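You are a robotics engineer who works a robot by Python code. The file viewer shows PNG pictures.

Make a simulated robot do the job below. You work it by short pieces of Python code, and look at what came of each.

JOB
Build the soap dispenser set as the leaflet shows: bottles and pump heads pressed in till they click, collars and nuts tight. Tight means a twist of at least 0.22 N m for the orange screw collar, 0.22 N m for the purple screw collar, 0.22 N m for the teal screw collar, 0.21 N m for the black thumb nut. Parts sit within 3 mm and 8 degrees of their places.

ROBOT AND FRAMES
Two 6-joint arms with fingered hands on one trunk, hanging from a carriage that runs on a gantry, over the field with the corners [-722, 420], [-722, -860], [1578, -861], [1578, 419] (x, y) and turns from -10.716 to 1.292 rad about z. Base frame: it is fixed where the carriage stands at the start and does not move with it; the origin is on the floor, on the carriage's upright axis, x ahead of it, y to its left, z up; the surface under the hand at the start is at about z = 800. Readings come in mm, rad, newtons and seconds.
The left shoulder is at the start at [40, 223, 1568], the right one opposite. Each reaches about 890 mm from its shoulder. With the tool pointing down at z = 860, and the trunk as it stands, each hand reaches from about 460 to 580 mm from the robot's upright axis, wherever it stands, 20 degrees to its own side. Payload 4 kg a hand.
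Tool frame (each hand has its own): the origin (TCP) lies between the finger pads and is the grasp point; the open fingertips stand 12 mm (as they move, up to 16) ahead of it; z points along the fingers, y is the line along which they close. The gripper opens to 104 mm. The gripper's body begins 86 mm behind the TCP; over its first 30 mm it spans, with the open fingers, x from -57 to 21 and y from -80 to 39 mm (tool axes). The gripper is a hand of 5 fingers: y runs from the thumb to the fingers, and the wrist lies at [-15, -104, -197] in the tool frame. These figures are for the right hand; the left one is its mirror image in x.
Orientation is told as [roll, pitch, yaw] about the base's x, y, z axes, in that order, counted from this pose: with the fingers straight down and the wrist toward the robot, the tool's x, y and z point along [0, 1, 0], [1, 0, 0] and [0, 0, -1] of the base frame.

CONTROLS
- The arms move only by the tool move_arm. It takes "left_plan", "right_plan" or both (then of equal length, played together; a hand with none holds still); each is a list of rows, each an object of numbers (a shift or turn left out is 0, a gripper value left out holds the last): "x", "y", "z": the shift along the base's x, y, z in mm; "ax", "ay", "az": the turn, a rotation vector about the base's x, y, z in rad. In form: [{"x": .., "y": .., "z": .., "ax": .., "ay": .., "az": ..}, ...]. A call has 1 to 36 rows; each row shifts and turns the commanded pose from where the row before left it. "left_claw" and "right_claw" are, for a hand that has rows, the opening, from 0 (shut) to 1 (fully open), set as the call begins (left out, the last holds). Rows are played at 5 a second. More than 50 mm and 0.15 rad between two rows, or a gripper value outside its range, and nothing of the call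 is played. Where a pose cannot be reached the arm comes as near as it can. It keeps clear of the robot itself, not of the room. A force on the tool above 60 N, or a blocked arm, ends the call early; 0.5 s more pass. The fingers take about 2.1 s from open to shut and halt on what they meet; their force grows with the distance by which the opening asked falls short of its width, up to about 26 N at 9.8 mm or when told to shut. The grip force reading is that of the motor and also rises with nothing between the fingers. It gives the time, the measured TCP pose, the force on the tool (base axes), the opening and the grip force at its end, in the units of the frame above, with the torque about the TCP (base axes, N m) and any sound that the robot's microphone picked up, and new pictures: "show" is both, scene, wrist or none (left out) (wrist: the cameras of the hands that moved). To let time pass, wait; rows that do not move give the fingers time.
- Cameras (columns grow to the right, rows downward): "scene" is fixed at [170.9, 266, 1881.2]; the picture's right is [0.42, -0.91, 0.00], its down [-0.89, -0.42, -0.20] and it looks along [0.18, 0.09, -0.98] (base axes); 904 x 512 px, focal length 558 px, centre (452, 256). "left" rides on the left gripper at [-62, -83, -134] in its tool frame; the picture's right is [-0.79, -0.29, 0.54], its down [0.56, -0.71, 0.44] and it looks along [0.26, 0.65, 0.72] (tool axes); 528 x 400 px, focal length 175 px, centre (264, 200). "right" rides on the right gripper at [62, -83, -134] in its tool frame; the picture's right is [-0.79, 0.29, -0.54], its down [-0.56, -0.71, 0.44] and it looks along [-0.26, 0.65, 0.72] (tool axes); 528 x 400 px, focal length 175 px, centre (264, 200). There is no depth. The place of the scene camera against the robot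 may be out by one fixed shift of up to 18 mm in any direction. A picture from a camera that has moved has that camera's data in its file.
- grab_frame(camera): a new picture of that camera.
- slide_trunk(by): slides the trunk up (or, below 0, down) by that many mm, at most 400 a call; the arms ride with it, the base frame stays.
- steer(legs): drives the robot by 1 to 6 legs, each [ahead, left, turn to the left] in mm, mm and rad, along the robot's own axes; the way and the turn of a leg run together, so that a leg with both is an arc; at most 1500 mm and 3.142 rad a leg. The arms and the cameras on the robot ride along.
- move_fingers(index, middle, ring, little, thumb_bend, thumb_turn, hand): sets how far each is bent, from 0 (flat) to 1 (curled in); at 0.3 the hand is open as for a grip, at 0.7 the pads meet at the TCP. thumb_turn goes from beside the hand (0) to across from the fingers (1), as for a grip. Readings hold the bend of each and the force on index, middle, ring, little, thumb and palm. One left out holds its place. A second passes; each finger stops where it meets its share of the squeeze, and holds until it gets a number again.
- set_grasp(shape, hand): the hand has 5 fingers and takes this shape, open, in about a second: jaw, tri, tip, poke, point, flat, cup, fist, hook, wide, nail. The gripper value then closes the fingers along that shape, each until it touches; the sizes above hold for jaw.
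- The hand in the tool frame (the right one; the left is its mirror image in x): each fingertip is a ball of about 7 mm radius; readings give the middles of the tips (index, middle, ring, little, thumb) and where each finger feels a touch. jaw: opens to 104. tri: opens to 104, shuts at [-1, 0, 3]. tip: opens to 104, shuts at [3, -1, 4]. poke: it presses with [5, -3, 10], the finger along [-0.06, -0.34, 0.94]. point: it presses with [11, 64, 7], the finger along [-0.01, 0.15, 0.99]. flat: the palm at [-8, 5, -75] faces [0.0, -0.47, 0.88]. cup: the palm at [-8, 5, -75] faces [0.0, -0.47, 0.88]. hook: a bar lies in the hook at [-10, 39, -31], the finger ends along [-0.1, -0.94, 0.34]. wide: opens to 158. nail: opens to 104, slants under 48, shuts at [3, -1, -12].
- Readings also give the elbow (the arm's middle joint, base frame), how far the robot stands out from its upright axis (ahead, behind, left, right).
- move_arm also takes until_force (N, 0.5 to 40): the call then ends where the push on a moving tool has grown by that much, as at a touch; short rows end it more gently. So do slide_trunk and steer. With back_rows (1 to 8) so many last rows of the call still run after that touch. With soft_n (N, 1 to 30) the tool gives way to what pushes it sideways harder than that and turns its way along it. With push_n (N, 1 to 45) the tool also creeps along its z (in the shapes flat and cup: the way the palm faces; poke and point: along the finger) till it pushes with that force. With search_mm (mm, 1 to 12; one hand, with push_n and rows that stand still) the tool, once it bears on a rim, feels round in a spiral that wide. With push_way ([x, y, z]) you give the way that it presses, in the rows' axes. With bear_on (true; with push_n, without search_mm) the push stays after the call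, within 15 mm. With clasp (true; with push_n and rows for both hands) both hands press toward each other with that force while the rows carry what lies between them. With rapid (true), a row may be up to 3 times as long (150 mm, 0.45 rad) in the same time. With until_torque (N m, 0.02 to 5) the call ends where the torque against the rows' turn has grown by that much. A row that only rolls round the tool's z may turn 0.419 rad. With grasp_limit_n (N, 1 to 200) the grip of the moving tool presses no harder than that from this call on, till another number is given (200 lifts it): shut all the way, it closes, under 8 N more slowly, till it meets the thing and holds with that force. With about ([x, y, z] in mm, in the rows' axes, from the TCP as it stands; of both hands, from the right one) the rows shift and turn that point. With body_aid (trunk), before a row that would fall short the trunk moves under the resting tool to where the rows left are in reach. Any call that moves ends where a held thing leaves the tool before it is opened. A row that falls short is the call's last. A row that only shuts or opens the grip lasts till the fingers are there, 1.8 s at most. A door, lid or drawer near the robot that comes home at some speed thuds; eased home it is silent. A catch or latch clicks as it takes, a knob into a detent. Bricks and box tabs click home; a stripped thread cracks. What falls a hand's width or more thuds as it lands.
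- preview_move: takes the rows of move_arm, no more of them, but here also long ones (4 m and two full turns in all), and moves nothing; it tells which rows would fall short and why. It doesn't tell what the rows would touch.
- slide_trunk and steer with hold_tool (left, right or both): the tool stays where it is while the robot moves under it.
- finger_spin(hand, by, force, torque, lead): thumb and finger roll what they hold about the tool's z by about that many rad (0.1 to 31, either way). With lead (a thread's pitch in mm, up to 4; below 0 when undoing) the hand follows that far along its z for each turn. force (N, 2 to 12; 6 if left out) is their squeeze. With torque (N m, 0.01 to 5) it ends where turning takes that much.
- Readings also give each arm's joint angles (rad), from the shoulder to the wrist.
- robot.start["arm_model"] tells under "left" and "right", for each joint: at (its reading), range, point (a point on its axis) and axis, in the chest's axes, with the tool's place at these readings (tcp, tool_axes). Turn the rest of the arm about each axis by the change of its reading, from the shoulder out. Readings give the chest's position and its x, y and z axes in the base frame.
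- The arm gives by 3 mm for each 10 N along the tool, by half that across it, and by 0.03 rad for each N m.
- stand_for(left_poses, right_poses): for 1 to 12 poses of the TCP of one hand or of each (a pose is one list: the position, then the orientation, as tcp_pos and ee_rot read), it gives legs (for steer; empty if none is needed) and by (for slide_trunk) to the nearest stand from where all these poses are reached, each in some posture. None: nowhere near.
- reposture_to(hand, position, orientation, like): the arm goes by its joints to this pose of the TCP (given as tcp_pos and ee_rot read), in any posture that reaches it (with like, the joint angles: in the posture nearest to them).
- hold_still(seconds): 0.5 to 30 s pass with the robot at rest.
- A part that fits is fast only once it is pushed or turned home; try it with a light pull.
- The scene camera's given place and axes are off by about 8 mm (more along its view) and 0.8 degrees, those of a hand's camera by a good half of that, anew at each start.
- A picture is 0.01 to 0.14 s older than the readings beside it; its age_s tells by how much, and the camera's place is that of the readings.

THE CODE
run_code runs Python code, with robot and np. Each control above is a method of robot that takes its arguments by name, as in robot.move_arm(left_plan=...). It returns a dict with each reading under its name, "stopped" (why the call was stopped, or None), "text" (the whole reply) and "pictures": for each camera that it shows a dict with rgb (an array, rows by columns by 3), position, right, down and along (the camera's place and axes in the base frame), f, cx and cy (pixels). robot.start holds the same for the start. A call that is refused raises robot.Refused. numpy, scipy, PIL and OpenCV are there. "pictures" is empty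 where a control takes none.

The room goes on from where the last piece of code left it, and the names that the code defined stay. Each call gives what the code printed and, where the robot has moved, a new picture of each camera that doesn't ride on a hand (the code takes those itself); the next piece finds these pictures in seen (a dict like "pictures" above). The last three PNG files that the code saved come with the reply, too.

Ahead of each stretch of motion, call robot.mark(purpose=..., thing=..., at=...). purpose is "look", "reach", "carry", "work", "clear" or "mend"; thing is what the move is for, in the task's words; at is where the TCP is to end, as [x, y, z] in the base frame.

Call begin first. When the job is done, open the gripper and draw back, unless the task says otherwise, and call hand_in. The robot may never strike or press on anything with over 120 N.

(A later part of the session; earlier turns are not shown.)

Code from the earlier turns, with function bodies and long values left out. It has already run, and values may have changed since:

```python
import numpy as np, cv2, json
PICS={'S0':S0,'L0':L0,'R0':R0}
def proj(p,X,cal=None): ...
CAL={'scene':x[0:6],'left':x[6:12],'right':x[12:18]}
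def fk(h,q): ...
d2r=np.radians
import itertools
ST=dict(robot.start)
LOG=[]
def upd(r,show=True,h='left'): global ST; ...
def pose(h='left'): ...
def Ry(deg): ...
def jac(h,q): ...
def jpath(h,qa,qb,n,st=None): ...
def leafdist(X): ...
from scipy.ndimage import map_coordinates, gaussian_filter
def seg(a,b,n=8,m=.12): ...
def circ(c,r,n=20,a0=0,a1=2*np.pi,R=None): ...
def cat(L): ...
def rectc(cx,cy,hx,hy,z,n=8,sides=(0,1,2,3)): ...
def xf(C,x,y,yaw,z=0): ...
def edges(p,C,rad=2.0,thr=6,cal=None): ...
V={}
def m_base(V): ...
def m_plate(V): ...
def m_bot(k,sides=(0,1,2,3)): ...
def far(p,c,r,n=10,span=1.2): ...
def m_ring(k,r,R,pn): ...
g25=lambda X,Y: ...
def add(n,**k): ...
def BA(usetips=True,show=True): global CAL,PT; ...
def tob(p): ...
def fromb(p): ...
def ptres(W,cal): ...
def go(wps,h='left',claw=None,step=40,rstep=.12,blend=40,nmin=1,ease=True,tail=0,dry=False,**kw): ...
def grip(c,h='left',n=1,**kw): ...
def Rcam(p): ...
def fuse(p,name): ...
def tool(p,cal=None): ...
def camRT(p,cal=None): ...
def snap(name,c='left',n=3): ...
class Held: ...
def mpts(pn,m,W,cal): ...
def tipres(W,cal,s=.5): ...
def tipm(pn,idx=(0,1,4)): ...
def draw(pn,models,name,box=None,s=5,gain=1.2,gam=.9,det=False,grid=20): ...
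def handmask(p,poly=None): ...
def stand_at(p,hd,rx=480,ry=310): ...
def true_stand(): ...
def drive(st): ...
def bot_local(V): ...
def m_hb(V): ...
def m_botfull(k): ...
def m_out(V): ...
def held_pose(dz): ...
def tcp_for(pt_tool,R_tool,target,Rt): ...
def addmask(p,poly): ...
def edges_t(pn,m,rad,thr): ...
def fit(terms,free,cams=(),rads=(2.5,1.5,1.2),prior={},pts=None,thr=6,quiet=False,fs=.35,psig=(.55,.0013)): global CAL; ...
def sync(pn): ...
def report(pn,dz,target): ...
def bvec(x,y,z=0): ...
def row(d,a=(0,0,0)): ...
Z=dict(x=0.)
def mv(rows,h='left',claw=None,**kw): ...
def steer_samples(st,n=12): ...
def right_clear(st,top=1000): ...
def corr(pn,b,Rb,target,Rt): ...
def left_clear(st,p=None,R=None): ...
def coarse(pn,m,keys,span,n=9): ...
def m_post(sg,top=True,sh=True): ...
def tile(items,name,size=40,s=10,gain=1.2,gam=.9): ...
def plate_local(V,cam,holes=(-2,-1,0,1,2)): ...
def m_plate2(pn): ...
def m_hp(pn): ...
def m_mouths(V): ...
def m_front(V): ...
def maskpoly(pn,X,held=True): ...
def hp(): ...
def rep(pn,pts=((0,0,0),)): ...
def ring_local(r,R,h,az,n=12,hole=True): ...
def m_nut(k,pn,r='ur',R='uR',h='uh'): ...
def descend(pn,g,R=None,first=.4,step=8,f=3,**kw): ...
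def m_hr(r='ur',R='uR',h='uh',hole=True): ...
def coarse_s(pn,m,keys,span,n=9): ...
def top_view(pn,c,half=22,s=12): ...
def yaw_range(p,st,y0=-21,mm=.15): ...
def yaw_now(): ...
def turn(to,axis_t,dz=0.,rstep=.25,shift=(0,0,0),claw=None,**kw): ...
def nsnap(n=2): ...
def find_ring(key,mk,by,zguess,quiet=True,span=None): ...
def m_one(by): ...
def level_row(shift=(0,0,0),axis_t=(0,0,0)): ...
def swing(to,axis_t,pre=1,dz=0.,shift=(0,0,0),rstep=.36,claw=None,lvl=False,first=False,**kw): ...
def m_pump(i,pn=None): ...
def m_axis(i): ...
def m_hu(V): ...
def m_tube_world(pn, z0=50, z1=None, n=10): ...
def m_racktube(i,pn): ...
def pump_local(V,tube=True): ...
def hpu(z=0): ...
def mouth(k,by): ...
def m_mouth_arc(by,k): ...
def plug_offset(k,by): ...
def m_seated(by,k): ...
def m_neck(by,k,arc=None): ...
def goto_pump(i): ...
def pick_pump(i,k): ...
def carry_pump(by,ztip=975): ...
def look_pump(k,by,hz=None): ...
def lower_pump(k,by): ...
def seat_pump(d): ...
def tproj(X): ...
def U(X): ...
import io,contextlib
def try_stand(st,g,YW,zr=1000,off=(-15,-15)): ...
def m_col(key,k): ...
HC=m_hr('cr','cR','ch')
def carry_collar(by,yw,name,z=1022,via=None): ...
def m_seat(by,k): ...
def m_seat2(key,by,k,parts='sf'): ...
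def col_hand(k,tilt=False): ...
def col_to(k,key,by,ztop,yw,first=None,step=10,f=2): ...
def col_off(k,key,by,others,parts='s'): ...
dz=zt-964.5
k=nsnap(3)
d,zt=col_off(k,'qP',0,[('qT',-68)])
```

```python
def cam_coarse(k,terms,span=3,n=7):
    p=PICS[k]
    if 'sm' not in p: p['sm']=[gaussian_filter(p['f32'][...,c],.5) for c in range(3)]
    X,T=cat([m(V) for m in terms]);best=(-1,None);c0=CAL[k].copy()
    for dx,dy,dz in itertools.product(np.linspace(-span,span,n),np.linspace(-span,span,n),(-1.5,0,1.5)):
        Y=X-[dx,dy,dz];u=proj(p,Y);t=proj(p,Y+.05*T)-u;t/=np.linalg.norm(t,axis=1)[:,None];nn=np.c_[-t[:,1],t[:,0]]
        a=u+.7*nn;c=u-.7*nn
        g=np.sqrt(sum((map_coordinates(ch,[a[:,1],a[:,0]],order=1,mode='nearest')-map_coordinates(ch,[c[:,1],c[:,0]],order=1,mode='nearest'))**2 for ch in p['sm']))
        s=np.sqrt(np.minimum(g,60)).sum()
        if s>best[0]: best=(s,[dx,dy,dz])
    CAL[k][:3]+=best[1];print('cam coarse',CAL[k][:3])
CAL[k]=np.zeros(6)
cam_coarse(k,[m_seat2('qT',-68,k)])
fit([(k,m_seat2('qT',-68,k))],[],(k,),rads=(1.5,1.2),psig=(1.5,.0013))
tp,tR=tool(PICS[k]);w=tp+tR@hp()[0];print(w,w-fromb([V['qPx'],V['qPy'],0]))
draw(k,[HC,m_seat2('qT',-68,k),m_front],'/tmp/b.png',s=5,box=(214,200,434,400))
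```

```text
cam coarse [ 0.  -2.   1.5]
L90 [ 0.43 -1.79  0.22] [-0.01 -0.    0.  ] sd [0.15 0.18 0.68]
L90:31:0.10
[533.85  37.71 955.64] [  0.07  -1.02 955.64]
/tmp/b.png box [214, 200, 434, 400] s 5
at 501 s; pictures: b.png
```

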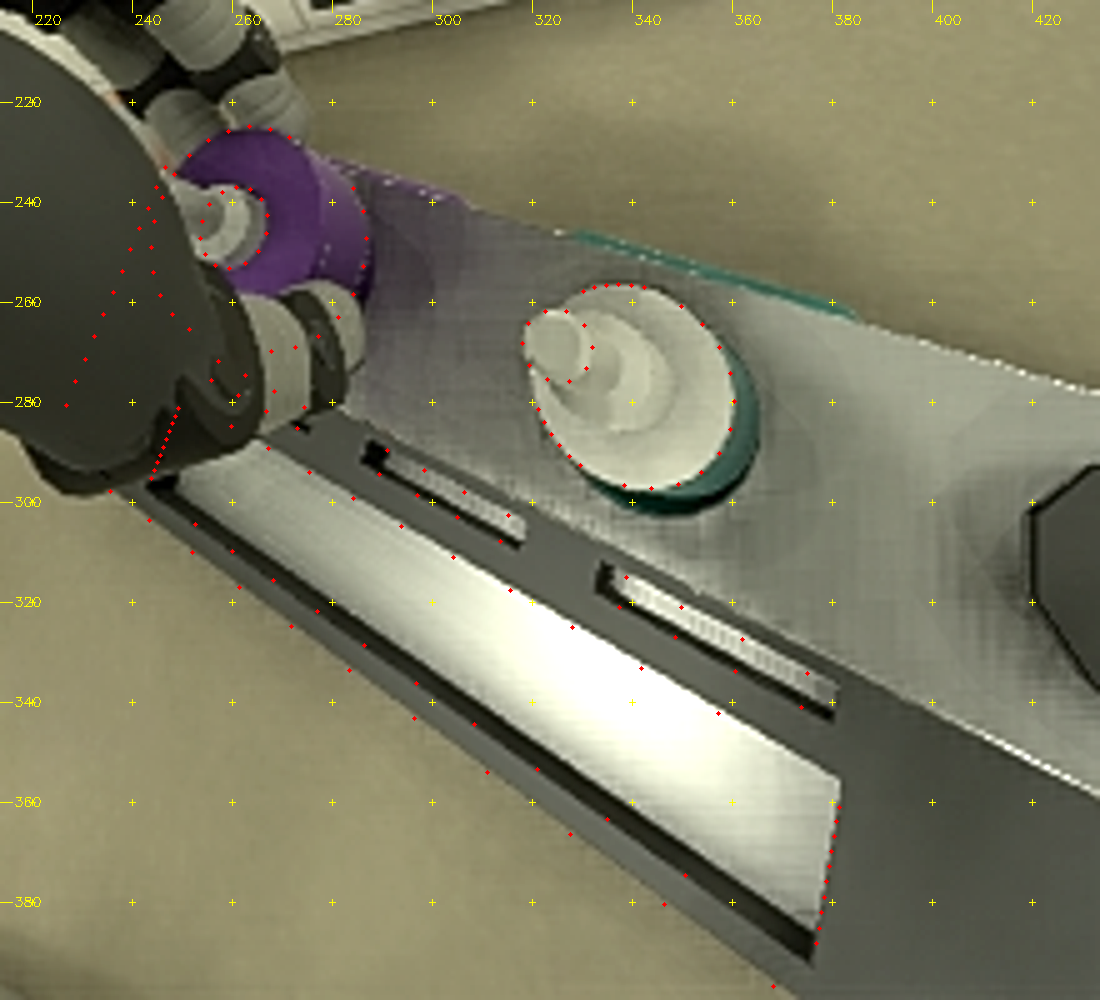

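```python
robot.mark(purpose='work',thing='purple screw collar',at=[533.8,38.7,946])
mv([row([0,.8,0]),Z,Z,Z],push_n=4)
AXC=np.array([V['hx'],V['hy'],0])
swing(-80,AXC,pre=0,rstep=.25,push_n=4,until_torque=.15)
k=nsnap(3)
draw(k,[HC],'/tmp/b.png',s=5,box=(180,170,400,370))
```

```text
t502.1 stop=None p=[537.5  34.5 951.9] rpy=[ 0.2 -0.2 24.8] F=[-0.8, -0.3, 4.4] M=[0.02, 0.02, 0.0] w=28.6 gf=15.8 ff=[6.0, 7.8, 0.0, 0.0, 13.9, 0.1]
   left_mean force: [-0.43, -0.8, 3.47]
   left_touch: [[-4.3, 12.9, 4.5], [8.4, 16.6, 2.6], -, -, [1.5, -18.5, 2.8]]
   right_mean force: [-0.22, -0.17, -0.37]
   left joints allow a turn about the tool's z of: [2.618, -1.222]
t504.4 yaw=-80 rp=[0.2 0. ] p=[527.2, 38.1, 951.9] F=[-1.4, -0.7, 2.8] M=[-0.05, -0.02, 0.02] w=27.1 ff=[6.4, 9.2, 0.0, 0.0, 14.6, 0.0] stop=None []
/tmp/b.png box [180, 170, 400, 370] s 5
at 504 s; pictures: scene, b.png
```

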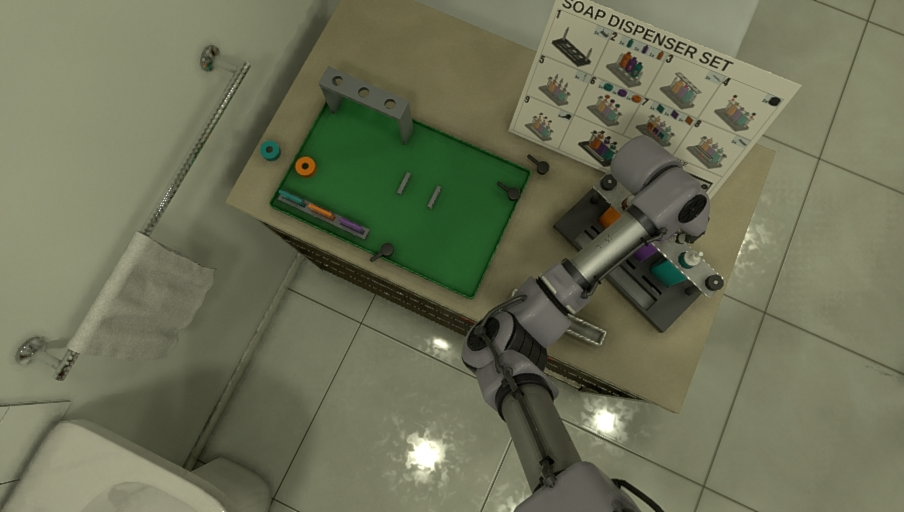

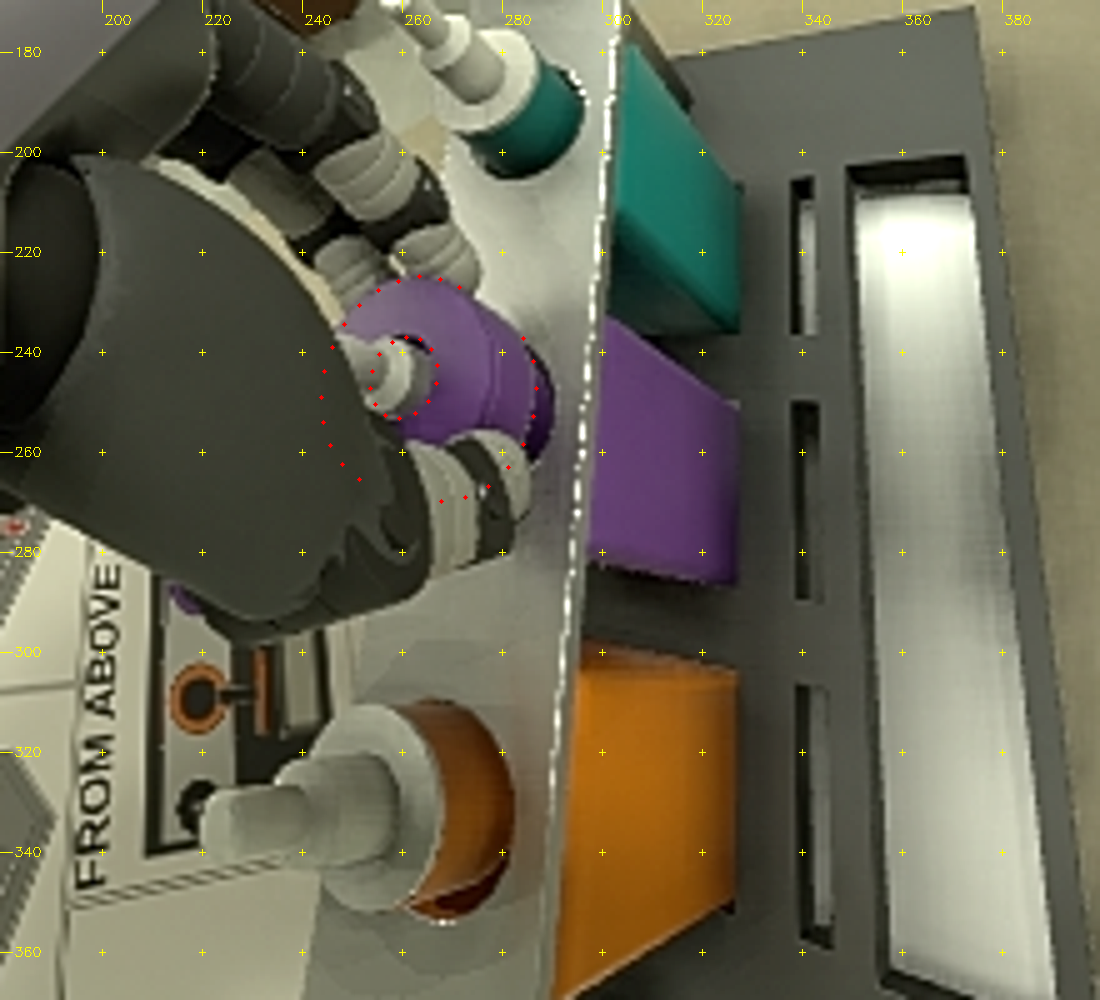

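```python
def m_body(key,by):
    return lambda V: xf(circ((V[key+'x'],by+V[key+'y'],V['qz']+V['bz2']-V['fz']),V['bR'],12),V['bx'],V['by'],V['bw'])
def col_in_tool(k):
    coarse(k,HC,['hx','hy'],[3,3],n=7) 
    fit([(k,HC)],['hx','hy'],rads=(1.5,1.2),prior=dict(hx=2,hy=2),quiet=True);print('   collar in tool',hp()[0])
col_in_tool(k)
R=pose()[1];sh=R@np.array([V['hx']-1.0,V['hy']-.3,0]);sh[2]=.8
AXC=np.array([1.0,.3,0])
mv([Z,Z,row(sh)],claw=.45)
swing(40,AXC,pre=0,rstep=.3)
k=nsnap(3);V.update(hx=1,hy=.3,hz=pose()[0][2]-953.8);col_in_tool(k)
draw(k,[HC],'/tmp/b.png',s=7,box=(214,195,384,315))
```

```text
coarse {'hx': np.float64(6.9), 'hy': np.float64(1.3)}
   collar in tool [ 7.32  0.93 -2.  ]
t506.6 stop=None p=[533.3  39.6 950. ] rpy=[  0.1   0.1 -79.9] F=[0.5, 0.1, 0.4] M=[0.02, 0.0, 0.02] w=47.4 gf=0.0 ff=[0.0, 0.0, 0.1, 0.1, 0.1, 0.0]
   left joints allow a turn about the tool's z of: [0.698, -3.142]
t508.6 yaw=40 rp=[-0.3  0.1] p=[534.6, 38.3, 951.3] F=[0.6, 1.1, 0.1] M=[0.02, 0.02, 0.02] w=47.4 ff=[0.0, 0.0, 0.1, 0.0, 0.0, 0.0] stop=None []
coarse {'hx': np.float64(0.0), 'hy': np.float64(-0.7)}
   collar in tool [ 0.44 -0.41 -2.5 ]
/tmp/b.png box [214, 195, 384, 315] s 7
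at 509 s; pictures: scene, b.png
```

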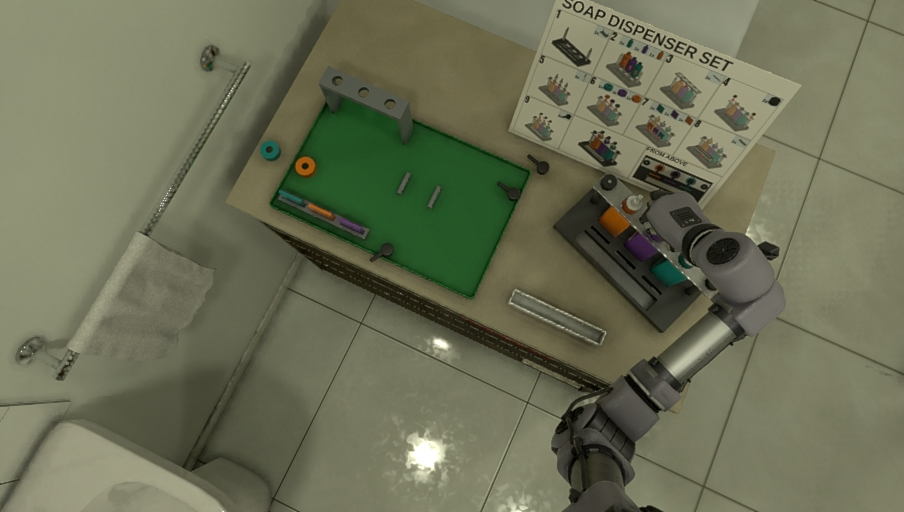

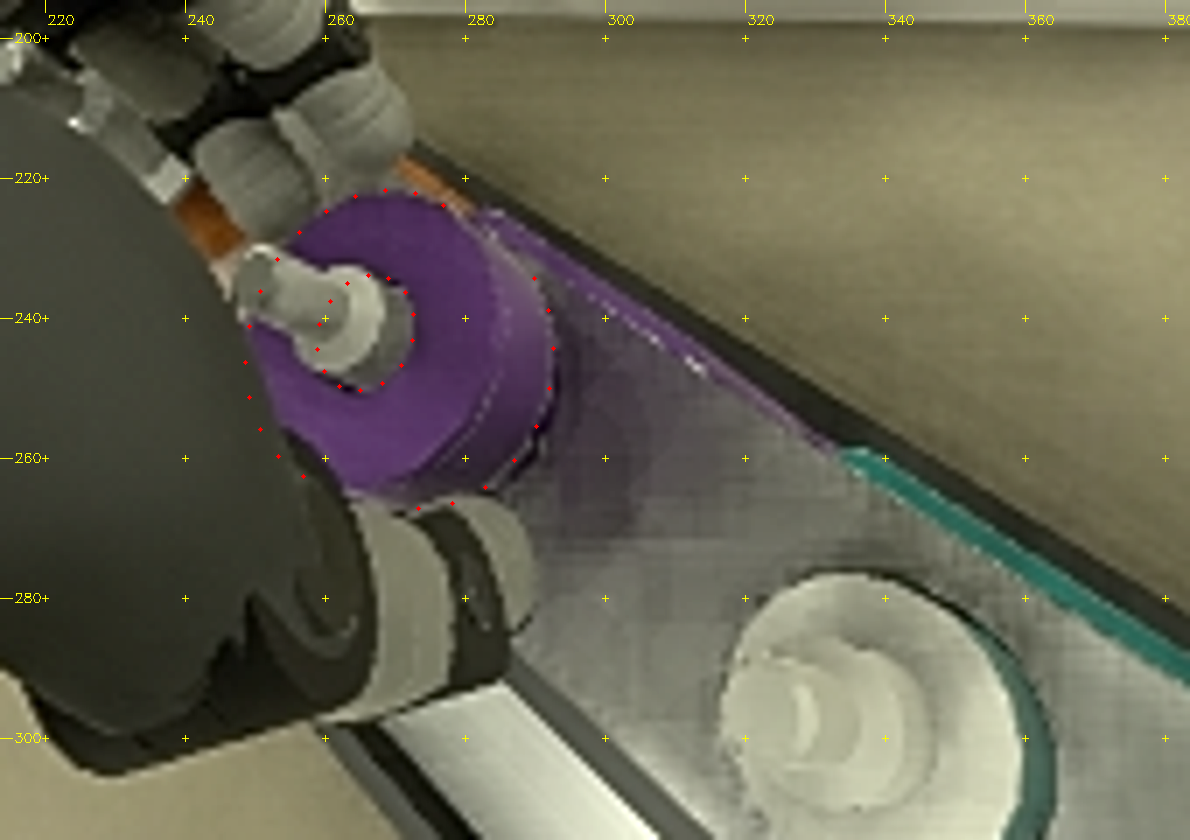

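```python
V['bdz']=6.
HBD=Held(lambda V: circ((V['hx'],V['hy'],V['hz']-V['bdz']),V['bR'],8,d2r(-126.7-75),d2r(-126.7+95)))
def sink(k):
    fit([(k,HC)],['hx','hy','hz'],rads=(2,1.2),prior=dict(hx=2,hy=2,hz=1.5),quiet=True)
    with contextlib.redirect_stdout(io.StringIO()): coarse(k,HBD,['bdz'],[2],n=9)
    fit([(k,HBD)],['bdz'],rads=(1.2,1.0),prior=dict(bdz=3),quiet=True)
    print(f"   {k}: collar in tool {hp()[0]}, body stands out {V['bdz']:.1f}")
sink(k)
draw(k,[HC,HBD],'/tmp/a.png',s=9,box=(234,215,304,275),det=True)
def stroke(push=4,lim=14,tq=.15,lo=-85,rstep=.27):
    return swing(lo,AXC,pre=3,rstep=rstep,claw=0,push_n=push,until_torque=tq,grasp_limit_n=lim)
def back(hi=42,dz=0.):
    swing(hi,AXC,pre=2,rstep=.32,claw=.45,dz=dz)
    k=nsnap(2);sink(k);return k
for i in range(2):
    r=stroke()
    if r['stopped']: break
    k=back(dz=1.2)
draw(k,[HC,HBD],'/tmp/b.png',s=9,box=(234,215,304,275),det=True)
```

```text
L92: collar in tool [ 0.27 -0.84 -2.98], body stands out 6.4
/tmp/a.png box [234, 215, 304, 275] s 9
t512.7 yaw=-85 rp=[ 0.5 -0.5] p=[533.1, 40.0, 949.3] F=[0.2, -2.2, 4.4] M=[-0.04, -0.03, 0.06] w=31.0 ff=[6.7, 7.7, 0.1, 0.0, 11.4, 0.0] stop=None []
t516.5 yaw=42 rp=[-1.1  0.1] p=[535.8, 36.1, 949.9] F=[0.7, 0.8, -0.5] M=[0.0, 0.01, 0.0] w=47.1 ff=[0.0, 0.0, 0.0, 0.1, 0.0, 0.1] stop=None []
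   L93: collar in tool [ 0.79 -1.16 -2.67], body stands out 9.7
t520.6 yaw=-85 rp=[ 1.2 -1. ] p=[532.3, 38.1, 948.2] F=[-1.3, 0.7, 3.2] M=[0.02, 0.03, 0.03] w=30.7 ff=[7.0, 6.0, 0.0, 0.0, 12.3, 0.0] stop=None []
t524.1 yaw=42 rp=[-1.8 -0.5] p=[533.2, 37.1, 948.8] F=[-0.1, -0.6, 0.0] M=[0.0, 0.02, -0.01] w=46.7 ff=[0.1, 0.0, 0.0, 0.1, 0.0, 0.1] stop=None []
   L94: collar in tool [ 1.75  0.01 -2.94], body stands out 10.3
/tmp/b.png box [234, 215, 304, 275] s 9
at 524 s; pictures: scene, a.png, b.png
```

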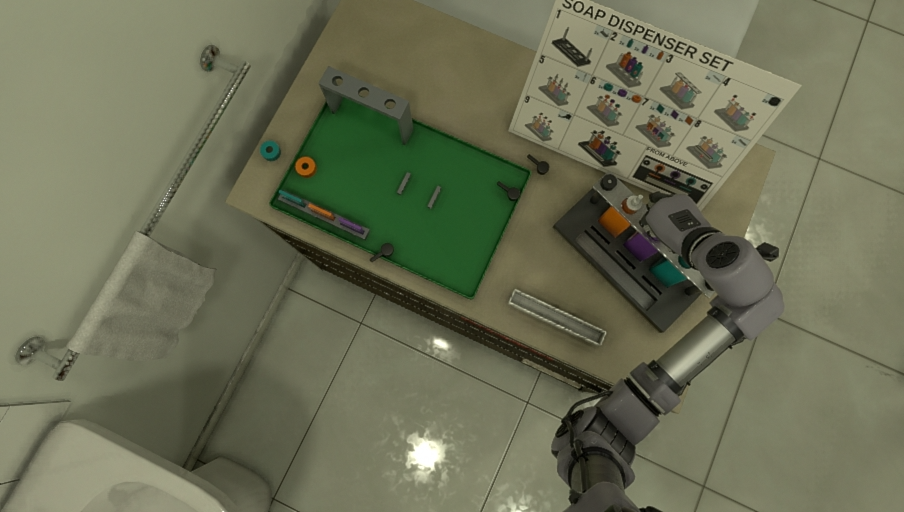

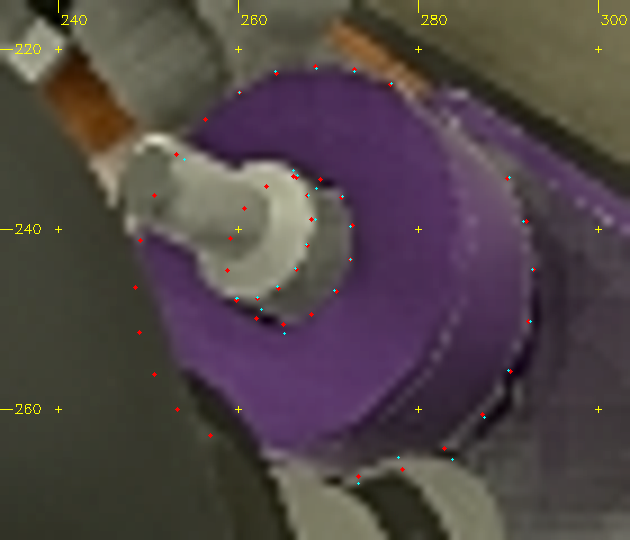

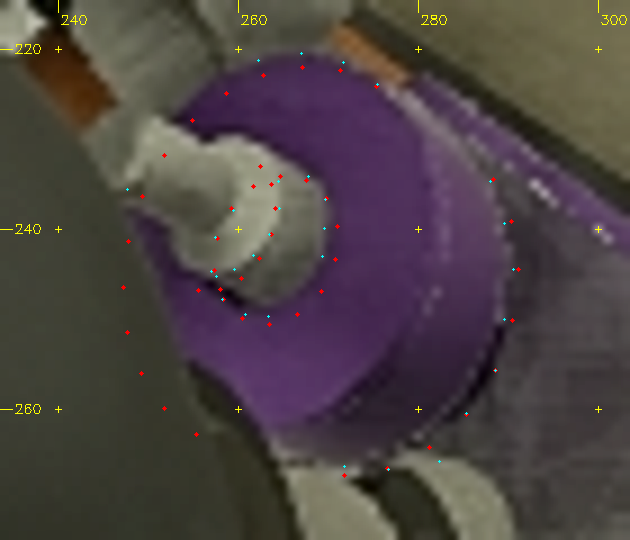

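```python
def sink(k):
    with contextlib.redirect_stdout(io.StringIO()): coarse(k,HC,['hx','hy'],[4,4],n=9)
    fit([(k,HC)],['hx','hy','hz'],rads=(1.5,1.2),prior=dict(hx=2,hy=2,hz=1.5),quiet=True)
    with contextlib.redirect_stdout(io.StringIO()): coarse(k,HBD,['bdz'],[2],n=9)
    fit([(k,HBD)],['bdz'],rads=(1.2,1.0),prior=dict(bdz=3),quiet=True)
    print(f"   {k}: collar in tool {hp()[0]}, body stands out {V['bdz']:.1f}")
V['bdz']=8.5;sink(k);draw(k,[HC,HBD],'/tmp/a.png',s=9,box=(234,215,304,275),det=True)
def vswing(to,pre,rstep,claw=None,dz=0.,**kw):
    tot=d2r(to-yaw_now());n=int(np.ceil(abs(tot)/rstep+.9));w=np.ones(n)
    if n>=3: w[0]=.55;w[-1]=.55
    w/=w.sum();R=pose()[1]
    rows=pre+[row(np.array([0,0,dz])*u,np.array([0,0,tot*u])) for u in w]
    a={'left_plan':rows}
    if claw is not None: a['left_claw']=claw
    r=upd(robot.move_arm(**a,about=(R@AXC).tolist(),**kw),show=False)
    print(f"t{ST['time_s']} yaw={yaw_now():.0f} rp={np.degrees(ST['left_ee_rot'][:2]).round(1)} p={ST['left_tcp_pos']} F={ST['left_force']} M={ST['left_moment']} w={ST['left_gripper_width']} ff={ST['left_finger forces']} stop={r['stopped']}",[l for l in r['text'].split('\n') if l.startswith('heard')])
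    return r
def centre_row(gain=1.,hzt=-3.):
    R=pose()[1];s_=R@np.array([V['hx']-AXC[0],V['hy']-AXC[1],0])*gain;s_[2]=0
    return level_row(s_)
def stroke(push=4,lim=14,tq=.15,lo=-85,rstep=.27):
    return vswing(lo,[centre_row(),Z,Z],rstep,claw=0,push_n=push,until_torque=tq,grasp_limit_n=lim)
def back(hi=42,dz=1.2):
    vswing(hi,[Z,Z],.32,claw=.45,dz=dz)
    k=nsnap(2);sink(k);return k
```

```text
L94: collar in tool [ 2.06  1.87 -3.27], body stands out 8.3
/tmp/a.png box [234, 215, 304, 275] s 9
at 524 s; pictures: a.png
```

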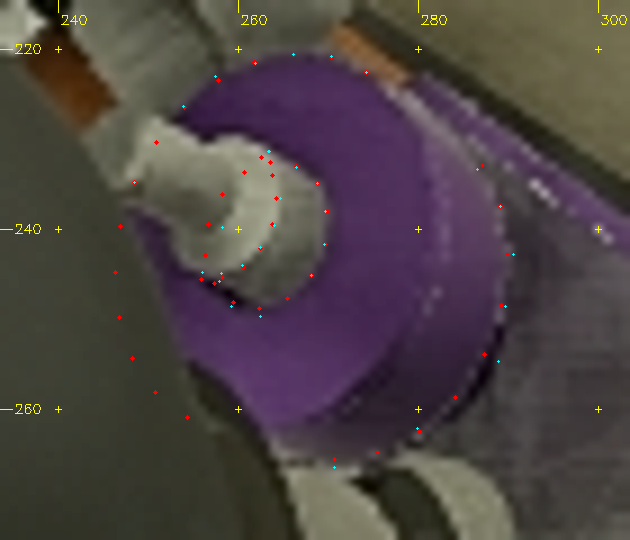

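```python
for i in range(5):
    r=stroke()
    if r['stopped']: break
    k=back()
    if 'heard' in LOG[-1]['text']: break
k2=nsnap(2)
draw(k2,[HC,HBD],'/tmp/b.png',s=9,box=(234,215,304,275))
```

```text
t527.2 yaw=-85 rp=[ 0.1 -0.1] p=[532.6, 39.8, 945.5] F=[-3.1, -0.7, 2.7] M=[-0.07, -0.05, 0.03] w=28.2 ff=[5.7, 8.8, 0.0, 0.0, 13.9, 0.0] stop=None []
t530.8 yaw=42 rp=[-0.2  0.1] p=[534.0, 39.1, 945.7] F=[-0.5, -0.2, 0.4] M=[0.02, 0.01, 0.01] w=46.8 ff=[0.0, 0.0, 0.1, 0.0, 0.1, 0.0] stop=None []
   L95: collar in tool [ 0.89  0.6  -3.79], body stands out 9.5
t533.9 yaw=-85 rp=[ 0.4 -0.2] p=[534.4, 40.5, 944.6] F=[-0.6, -1.2, 2.3] M=[-0.02, -0.05, 0.02] w=30.1 ff=[5.5, 8.6, 0.1, 0.0, 13.1, 0.1] stop=None []
t537.4 yaw=42 rp=[0.1 0.2] p=[537.1, 40.9, 944.7] F=[-1.1, -0.1, 0.3] M=[-0.01, 0.02, 0.01] w=47.2 ff=[0.1, 0.0, 0.1, 0.0, 0.0, 0.0] stop=None []
   L96: collar in tool [ 1.31  0.27 -4.98], body stands out 9.7
t540.5 yaw=-85 rp=[ 0.4 -0.3] p=[536.1, 41.3, 938.8] F=[-0.8, -1.2, 4.2] M=[-0.03, -0.04, 0.05] w=29.6 ff=[7.4, 6.8, 0.0, 0.0, 13.0, 0.1] stop=None []
t544.0 yaw=42 rp=[-0.2  0. ] p=[536.9, 40.1, 939.6] F=[-0.3, 0.7, 0.0] M=[0.0, 0.04, 0.0] w=47.1 ff=[0.1, 0.0, 0.1, 0.0, 0.1, 0.0] stop=None []
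   L97: collar in tool [ 2.3   1.74 -5.17], body stands out 12.7
t547.1 yaw=-85 rp=[ 0.6 -0.2] p=[534.9, 43.4, 937.3] F=[-0.2, -0.7, 3.0] M=[-0.02, -0.02, 0.02] w=30.4 ff=[6.3, 8.3, 0.0, 0.0, 13.4, 0.1] stop=None []
t550.6 yaw=42 rp=[0.1 0. ] p=[536.5, 41.6, 937.6] F=[-0.3, 0.2, 1.2] M=[0.01, -0.01, 0.01] w=46.9 ff=[0.1, 0.0, 0.0, 0.0, 0.0, 0.0] stop=None []
   L98: collar in tool [ 1.13  2.61 -5.12], body stands out 14.1
t553.3 yaw=-45 rp=[ 1.1 -0.3] p=[540.2, 44.4, 936.2] F=[0.6, 0.1, 2.3] M=[-0.01, 0.0, 0.03] w=25.2 ff=[9.9, 5.2, 0.0, 0.1, 12.5, 0.0] stop=stopped in row 12 (left hand): the torque grew by the amount asked; the commanded pose is now the measured one []
/tmp/b.png box [234, 215, 304, 275] s 9
at 553 s; pictures: scene, b.png
```

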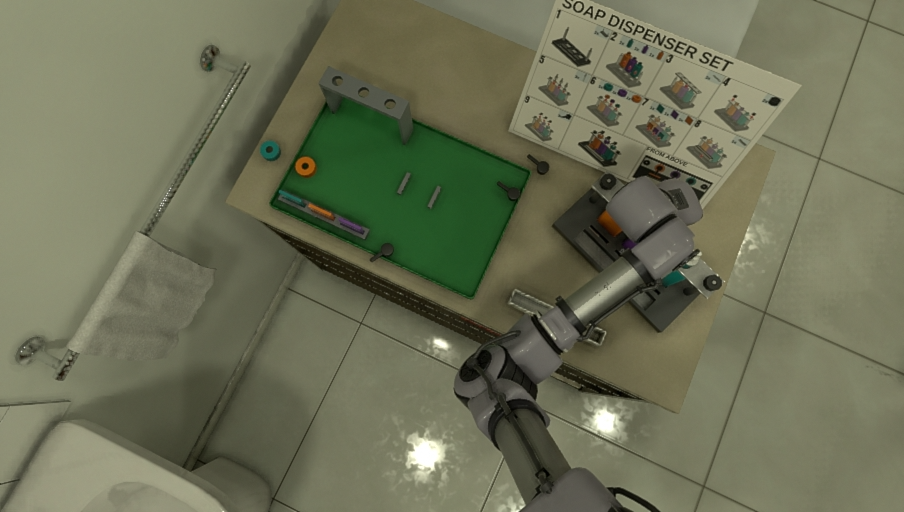

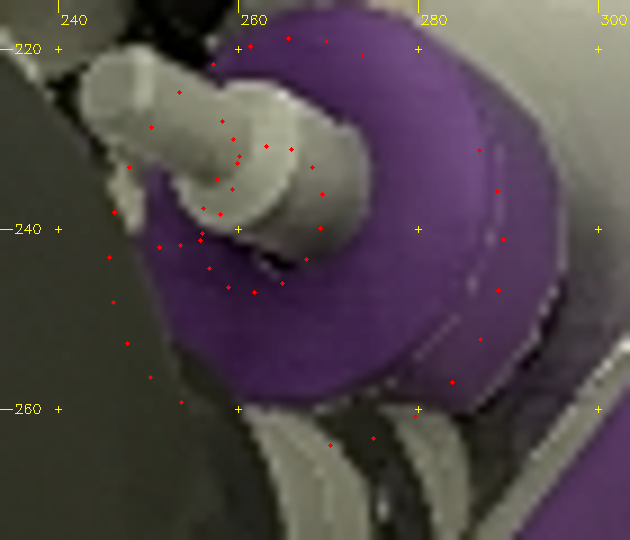

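```python
k=nsnap(4);snap('S20','scene',4)
b0=(V['bx'],V['by'],V['bw'])
coarse_s('S20',m_front,['bx','by','bw'],[5,5,2],n=9)
fit([('S20',m_front),('S20',m_seat2('qO',68,'S20'))],['bx','by','bw'],rads=(1.5,1.2),thr=5)
fit([(k,m_front),('S20',m_front),(k,m_seat2('qT',-68,k))],['bx','by','bw'],(k,),rads=(2.5,1.5,1.2),thr=5)
tp,tR=tool(PICS[k]);V.update(hx=-5,hy=0,hz=tp[2]-946.2,bdz=13.5)
coarse(k,HC,['hx','hy'],[5,5],n=11)
fit([(k,HC)],['hx','hy','hz'],rads=(1.5,1.2),prior=dict(hz=1))
fit([(k,HBD)],['bdz'],rads=(1.5,1.0),prior=dict(bdz=3))
print(tob(tp+tR@hp()[0]),b0)
draw(k,[HC,HBD,m_front,m_seat2('qT',-68,k)],'/tmp/b.png',s=4,box=(180,140,440,380))
```

```text
coarse {'bx': 532.7, 'by': 40.5, 'bw': -22.6}
bx=533.39(0.24), by=41.24(0.22), bw=-21.92(0.17)
S20:67:0.18
bx=533.21(0.21), by=41.19(0.19), bw=-22.07(0.09)
L100 [ 0.24 -0.08 -0.19] [-0.12  0.09  0.02] sd [0.24 0.23 0.18]
L100:85:0.15 S20:69:0.17 L100:27:0.32
coarse {'hx': np.float64(-7.0), 'hy': np.float64(-1.0)}
hx=-6.59(0.33), hy=-0.51(0.64), hz=-10.34(0.87)
L100:16:0.19
bdz=11.23(0.33)
L100:7:0.08
[  1.84   0.3  946.52] (np.float64(532.6993138777611), np.float64(37.95882538317672), np.float64(-21.564630275265305))
/tmp/b.png box [180, 140, 440, 380] s 4
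at 553 s; pictures: b.png
```

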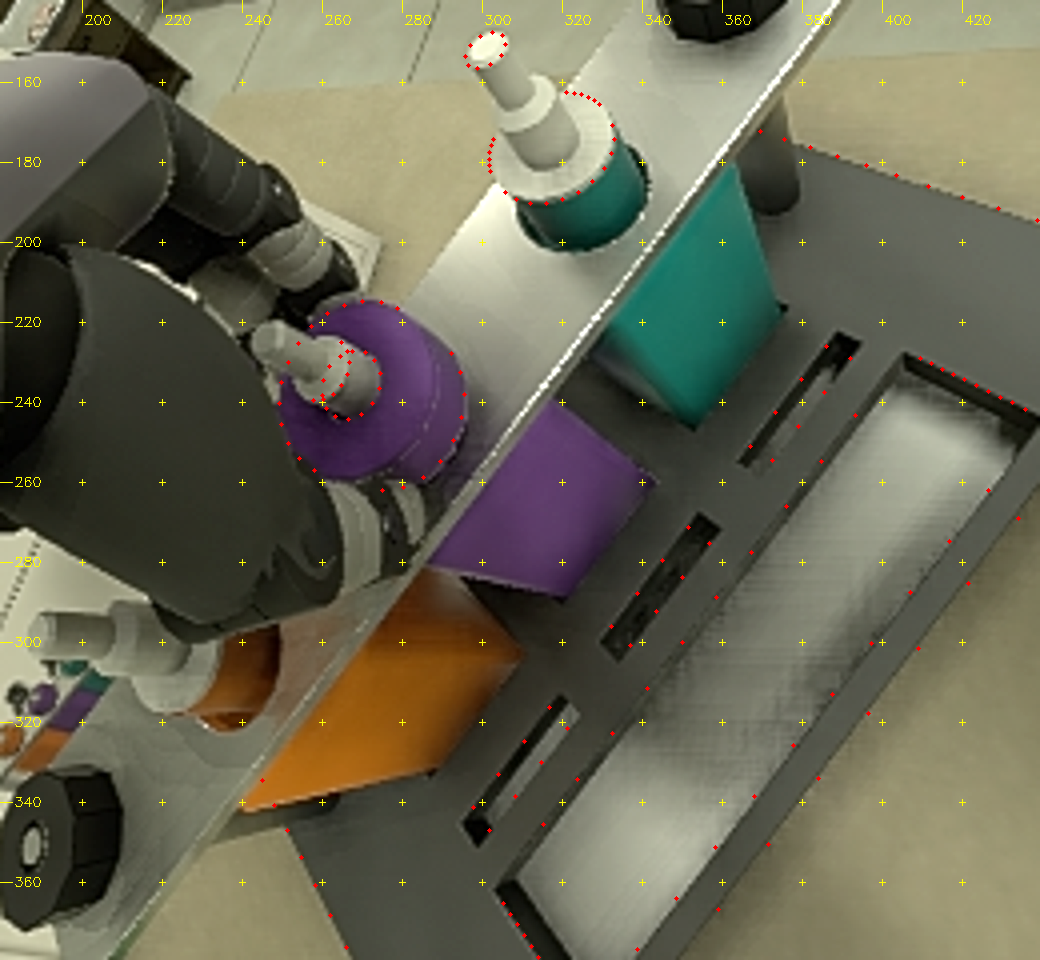

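```python
def regrip(hi,ztcp,k):
    tp,tR=tool(PICS[k]);w=tp+tR@hp()[0];s_=w-(tp+tR@AXC);s_[2]=ztcp-tp[2];print('shift',s_)
    mv([Z,Z,level_row(s_)],claw=.45) 
    vswing(hi,[],.25)
regrip(0,942.5,k)
k=nsnap(3);V.update(hx=1,hy=.3,hz=tool(PICS[k])[0][2]-946.4,bdz=12)
def sink(k,ztop=None):
    if ztop: V['hz']=tool(PICS[k])[0][2]-ztop
    with contextlib.redirect_stdout(io.StringIO()): coarse(k,HC,['hx','hy'],[4,4],n=9)
    fit([(k,HC)],['hx','hy'],rads=(1.5,1.2),prior=dict(hx=2,hy=2),quiet=True)
    with contextlib.redirect_stdout(io.StringIO()): coarse(k,HBD,['bdz'],[1.5],n=7)
    fit([(k,HBD)],['bdz'],rads=(1.2,1.0),prior=dict(bdz=3),quiet=True)
    print(f"   {k}: collar in tool {hp()[0]}, body stands out {V['bdz']:.1f}")
sink(k,946.4)
draw(k,[HC,HBD],'/tmp/b.png',s=9,box=(234,205,304,275),det=True)
```

```text
shift [-6.04 -4.94  6.21]
t555.3 stop=None p=[533.6  40.3 941.7] rpy=[  0.1   0.1 -44.4] F=[0.6, 0.5, 0.4] M=[-0.02, -0.01, -0.01] w=48.2 gf=0.1 ff=[0.1, 0.0, 0.0, 0.0, 0.0, 0.0]
   left joints allow a turn about the tool's z of: [1.396, -2.443]
t556.6 yaw=0 rp=[-0.7  0. ] p=[533.4, 38.5, 942.9] F=[1.0, 0.6, 0.4] M=[0.02, 0.02, 0.02] w=48.2 ff=[0.0, 0.1, 0.0, 0.0, 0.0, 0.0] stop=None []
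   L101: collar in tool [ 3.13  1.26 -3.54], body stands out 11.1
/tmp/b.png box [234, 205, 304, 275] s 9
at 557 s; pictures: scene, b.png
```

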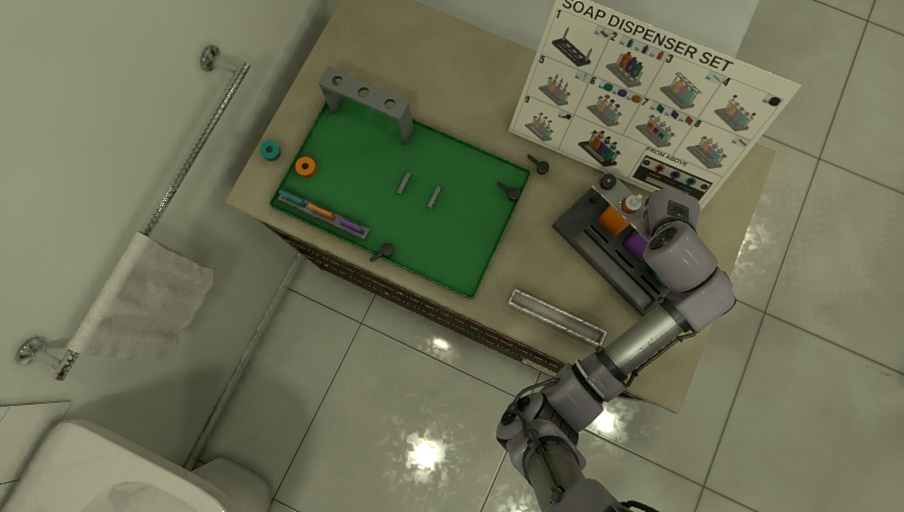

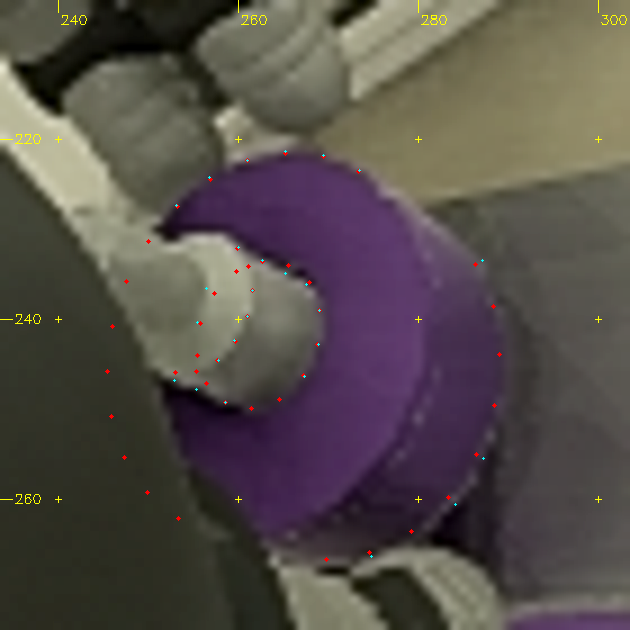

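```python
sink(k,948)
R=pose()[1]
mv([centre_row(),Z,Z,Z],claw=0,grasp_limit_n=200)
mv([row([-1.2,-.3,0]),row([-.8,-.2,0]),Z,Z,Z,Z],push_n=17)
```

```text
L101: collar in tool [ 2.44  0.18 -5.14], body stands out 11.1
t557.8 stop=None p=[533.2  40.4 942.5] rpy=[0.6 0.1 0. ] F=[-0.3, -0.7, 1.1] M=[-0.01, 0.02, 0.01] w=33.2 gf=18.2 ff=[2.3, 1.5, 0.0, 0.0, 4.0, 0.0]
   left_mean force: [-0.04, -0.12, 0.4]
   left_touch: [[-6.1, 15.7, 4.5], [7.4, 17.6, 4.5], -, -, [-1.1, -19.6, 2.3]]
   right_mean force: [-0.03, -0.13, 0.08]
   left joints allow a turn about the tool's z of: [2.094, -1.745]
t559.2 stop=None p=[532.7  39.7 941. ] rpy=[ 0.6 -0.5 -0.1] F=[-4.2, 2.1, 15.4] M=[-0.02, 0.06, -0.02] w=28.7 gf=25.9 ff=[12.6, 12.7, 0.0, 0.0, 27.8, 0.0]
   left_mean force: [-4.18, 1.02, 16.58]
   left_touch: [[-6.0, 16.1, 3.3], [8.1, 16.6, 2.7], -, -, [0.1, -19.6, 3.0]]
   right_mean force: [-0.22, 0.08, -0.34]
   left joints allow a turn about the tool's z of: [2.269, -1.745]
   heard: snap
at 559 s; pictures: scene
```

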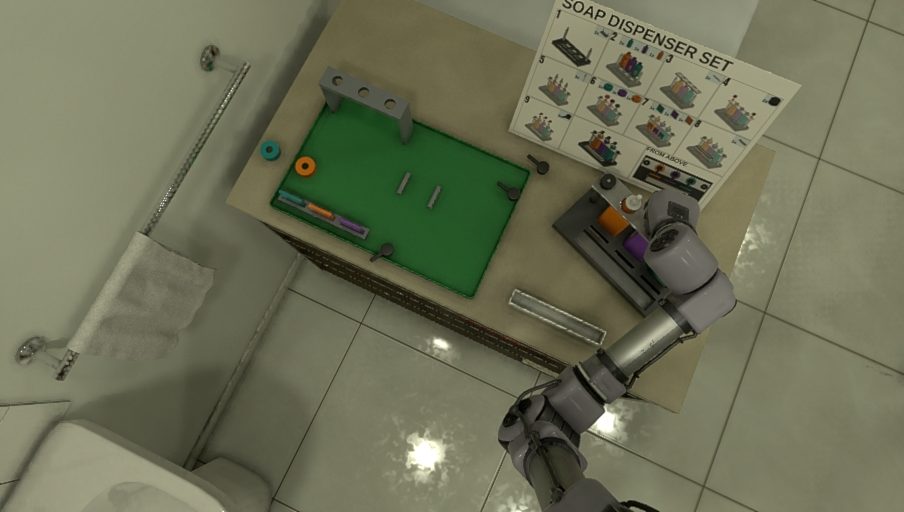

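```python
def slow(n,da=.05,tq=.33,first=(0,0,0)):
    R=pose()[1]
    rows=[row(np.array(first)/2 if i<2 else (0,0,0),(0,0,-da)) for i in range(n)]+[Z,Z]
    r=upd(robot.move_arm(left_plan=rows,about=(R@AXC).tolist(),until_torque=tq),show=False)
    print(f"t{ST['time_s']} yaw={yaw_now():.1f} p={ST['left_tcp_pos']} F={ST['left_force']} M={ST['left_moment']} w={ST['left_gripper_width']} ff={ST['left_finger forces']} stop={r['stopped']}",[l for l in r['text'].split('\n') if l.startswith('heard') or 'mean' in l and 'left' in l])
    return r
slow(6,first=(0,0,2))
```

```text
t560.9 yaw=-16.9 p=[533.1, 40.5, 940.7] F=[-2.9, 1.1, 13.3] M=[-0.02, 0.0, 0.03] w=28.0 ff=[12.8, 12.5, 0.0, 0.0, 25.8, 0.1] stop=None ['left_mean force: [-2.63, 0.22, 12.98]']
at 561 s; pictures: scene
```

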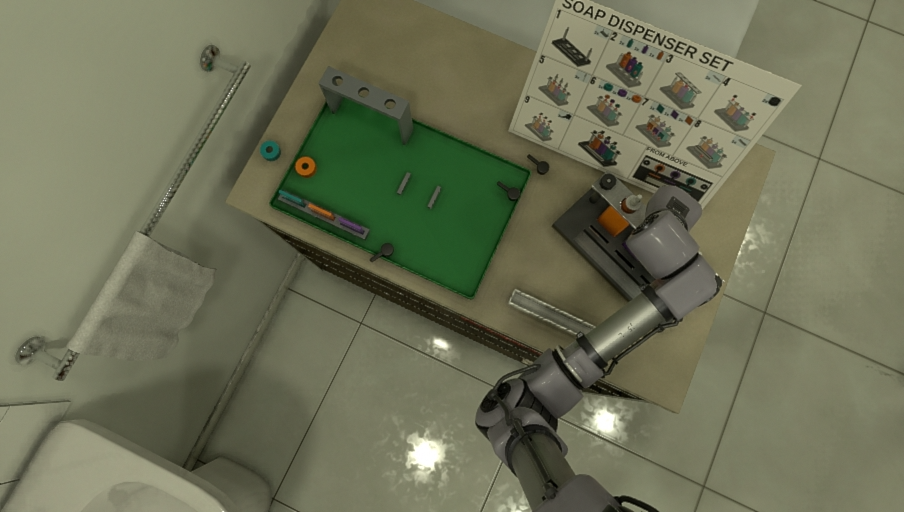

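```python
slow(12,da=.1,tq=.15)
k=nsnap(2);sink(k,947.5)
draw(k,[HC,HBD],'/tmp/b.png',s=9,box=(234,205,304,275),det=True)
```

```text
t563.8 yaw=-85.8 p=[531.5, 39.7, 940.3] F=[-1.3, 1.1, 12.4] M=[-0.02, 0.03, 0.02] w=28.0 ff=[13.0, 12.7, 0.0, 0.0, 24.5, 0.0] stop=None ['left_mean force: [-2.85, 1.99, 12.35]']
   L102: collar in tool [ 1.08  0.36 -7.43], body stands out 13.1
/tmp/b.png box [234, 205, 304, 275] s 9
at 564 s; pictures: scene, b.png
```

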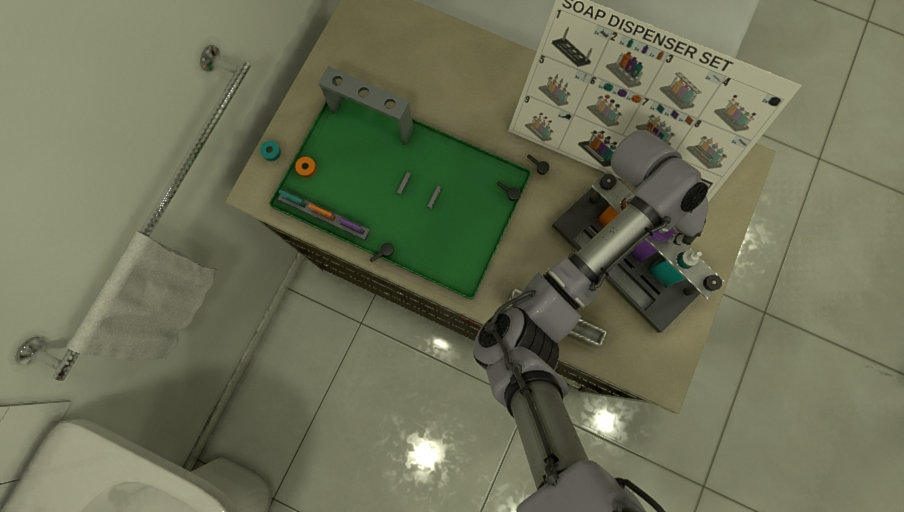

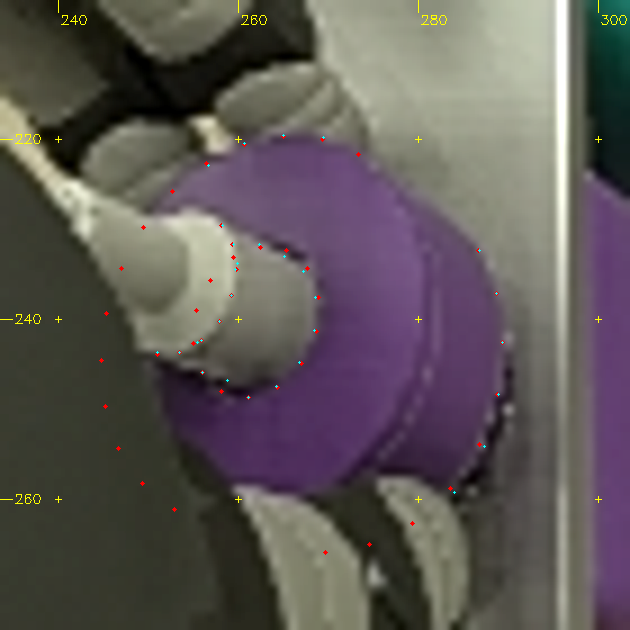

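```python
def relieve():
    F=ST['left_force'][2];up=max(0,F-2)*.45
    return mv([row([.3,0,up*.55]),row([.3,0,up*.45]),Z])
def back(hi=42,dz=0,ztop=946.6):
    vswing(hi,[Z,Z],.3,claw=.45,dz=dz)
    k=nsnap(2);sink(k,ztop);return k
def firm(zt=942.5,push=12):
    r_=centre_row();r_['z']=float(zt-tool(PICS[k])[0][2])
    mv([r_,Z,Z,Z],claw=0,grasp_limit_n=200)
    mv([row([-.8,-.2,0]),row([-.5,-.1,0]),Z,Z],push_n=push)
relieve()
k=back(dz=2)
firm()
slow(18,da=.12,tq=.15)
```

```text
t564.5 stop=None p=[531.3  39.9 940.8] rpy=[  0.4   0.  -85.8] F=[-0.7, 1.0, 5.8] M=[0.02, 0.01, 0.03] w=27.9 gf=26.5 ff=[12.8, 12.8, 0.0, 0.0, 23.8, 0.1]
   left_touch: [[-6.0, 16.0, 3.1], [7.6, 15.8, 2.9], -, -, [0.4, -18.9, 1.8]]
   left joints allow a turn about the tool's z of: [0.698, -3.316]
t568.6 yaw=42 rp=[0.2 0.1] p=[534.1, 38.8, 940.9] F=[0.5, -0.8, -0.5] M=[0.04, -0.03, 0.0] w=48.0 ff=[0.1, 0.1, 0.1, 0.1, 0.1, 0.0] stop=None []
   L103: collar in tool [ 2.53  2.4  -5.62], body stands out 12.5
t569.8 stop=None p=[533.3  40.7 940.5] rpy=[ 0.5  0.2 41.9] F=[-0.7, 0.2, 0.4] M=[0.01, -0.03, 0.02] w=34.1 gf=14.5 ff=[0.0, 0.5, 0.0, 0.0, 0.5, 0.0]
   left_mean force: [0.12, 0.57, 0.33]
   left_touch: [-, [6.0, 16.2, 4.2], -, -, [-0.7, -21.7, 3.8]]
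   right_mean force: [0.23, -0.18, 0.06]
   left joints allow a turn about the tool's z of: [2.967, -1.047]
   heard: pop
t571.0 stop=None p=[532.6  40.8 940.1] rpy=[ 0.2 -0.1 42.1] F=[-1.9, 0.4, 12.4] M=[-0.05, 0.03, 0.04] w=26.6 gf=26.2 ff=[14.0, 11.6, 0.1, 0.0, 25.6, 0.0]
   left_mean force: [-1.53, 0.66, 13.13]
   left_touch: [[-8.1, 16.1, 4.4], [7.0, 15.8, 2.7], -, -, [0.0, -18.4, 3.3]]
   right_mean force: [-0.11, -0.16, -0.32]
   left joints allow a turn about the tool's z of: [2.967, -1.047]
   heard: snap
t575.0 yaw=-70.4 p=[533.0, 41.4, 939.7] F=[0.6, 0.6, 2.0] M=[0.0, 0.03, 0.05] w=26.5 ff=[15.2, 12.6, 0.1, 0.0, 26.3, 0.0] stop=stopped in row 18 (left hand): the torque grew by the amount asked; the commanded pose is now the measured one ['heard: pop']
at 575 s; pictures: scene
```

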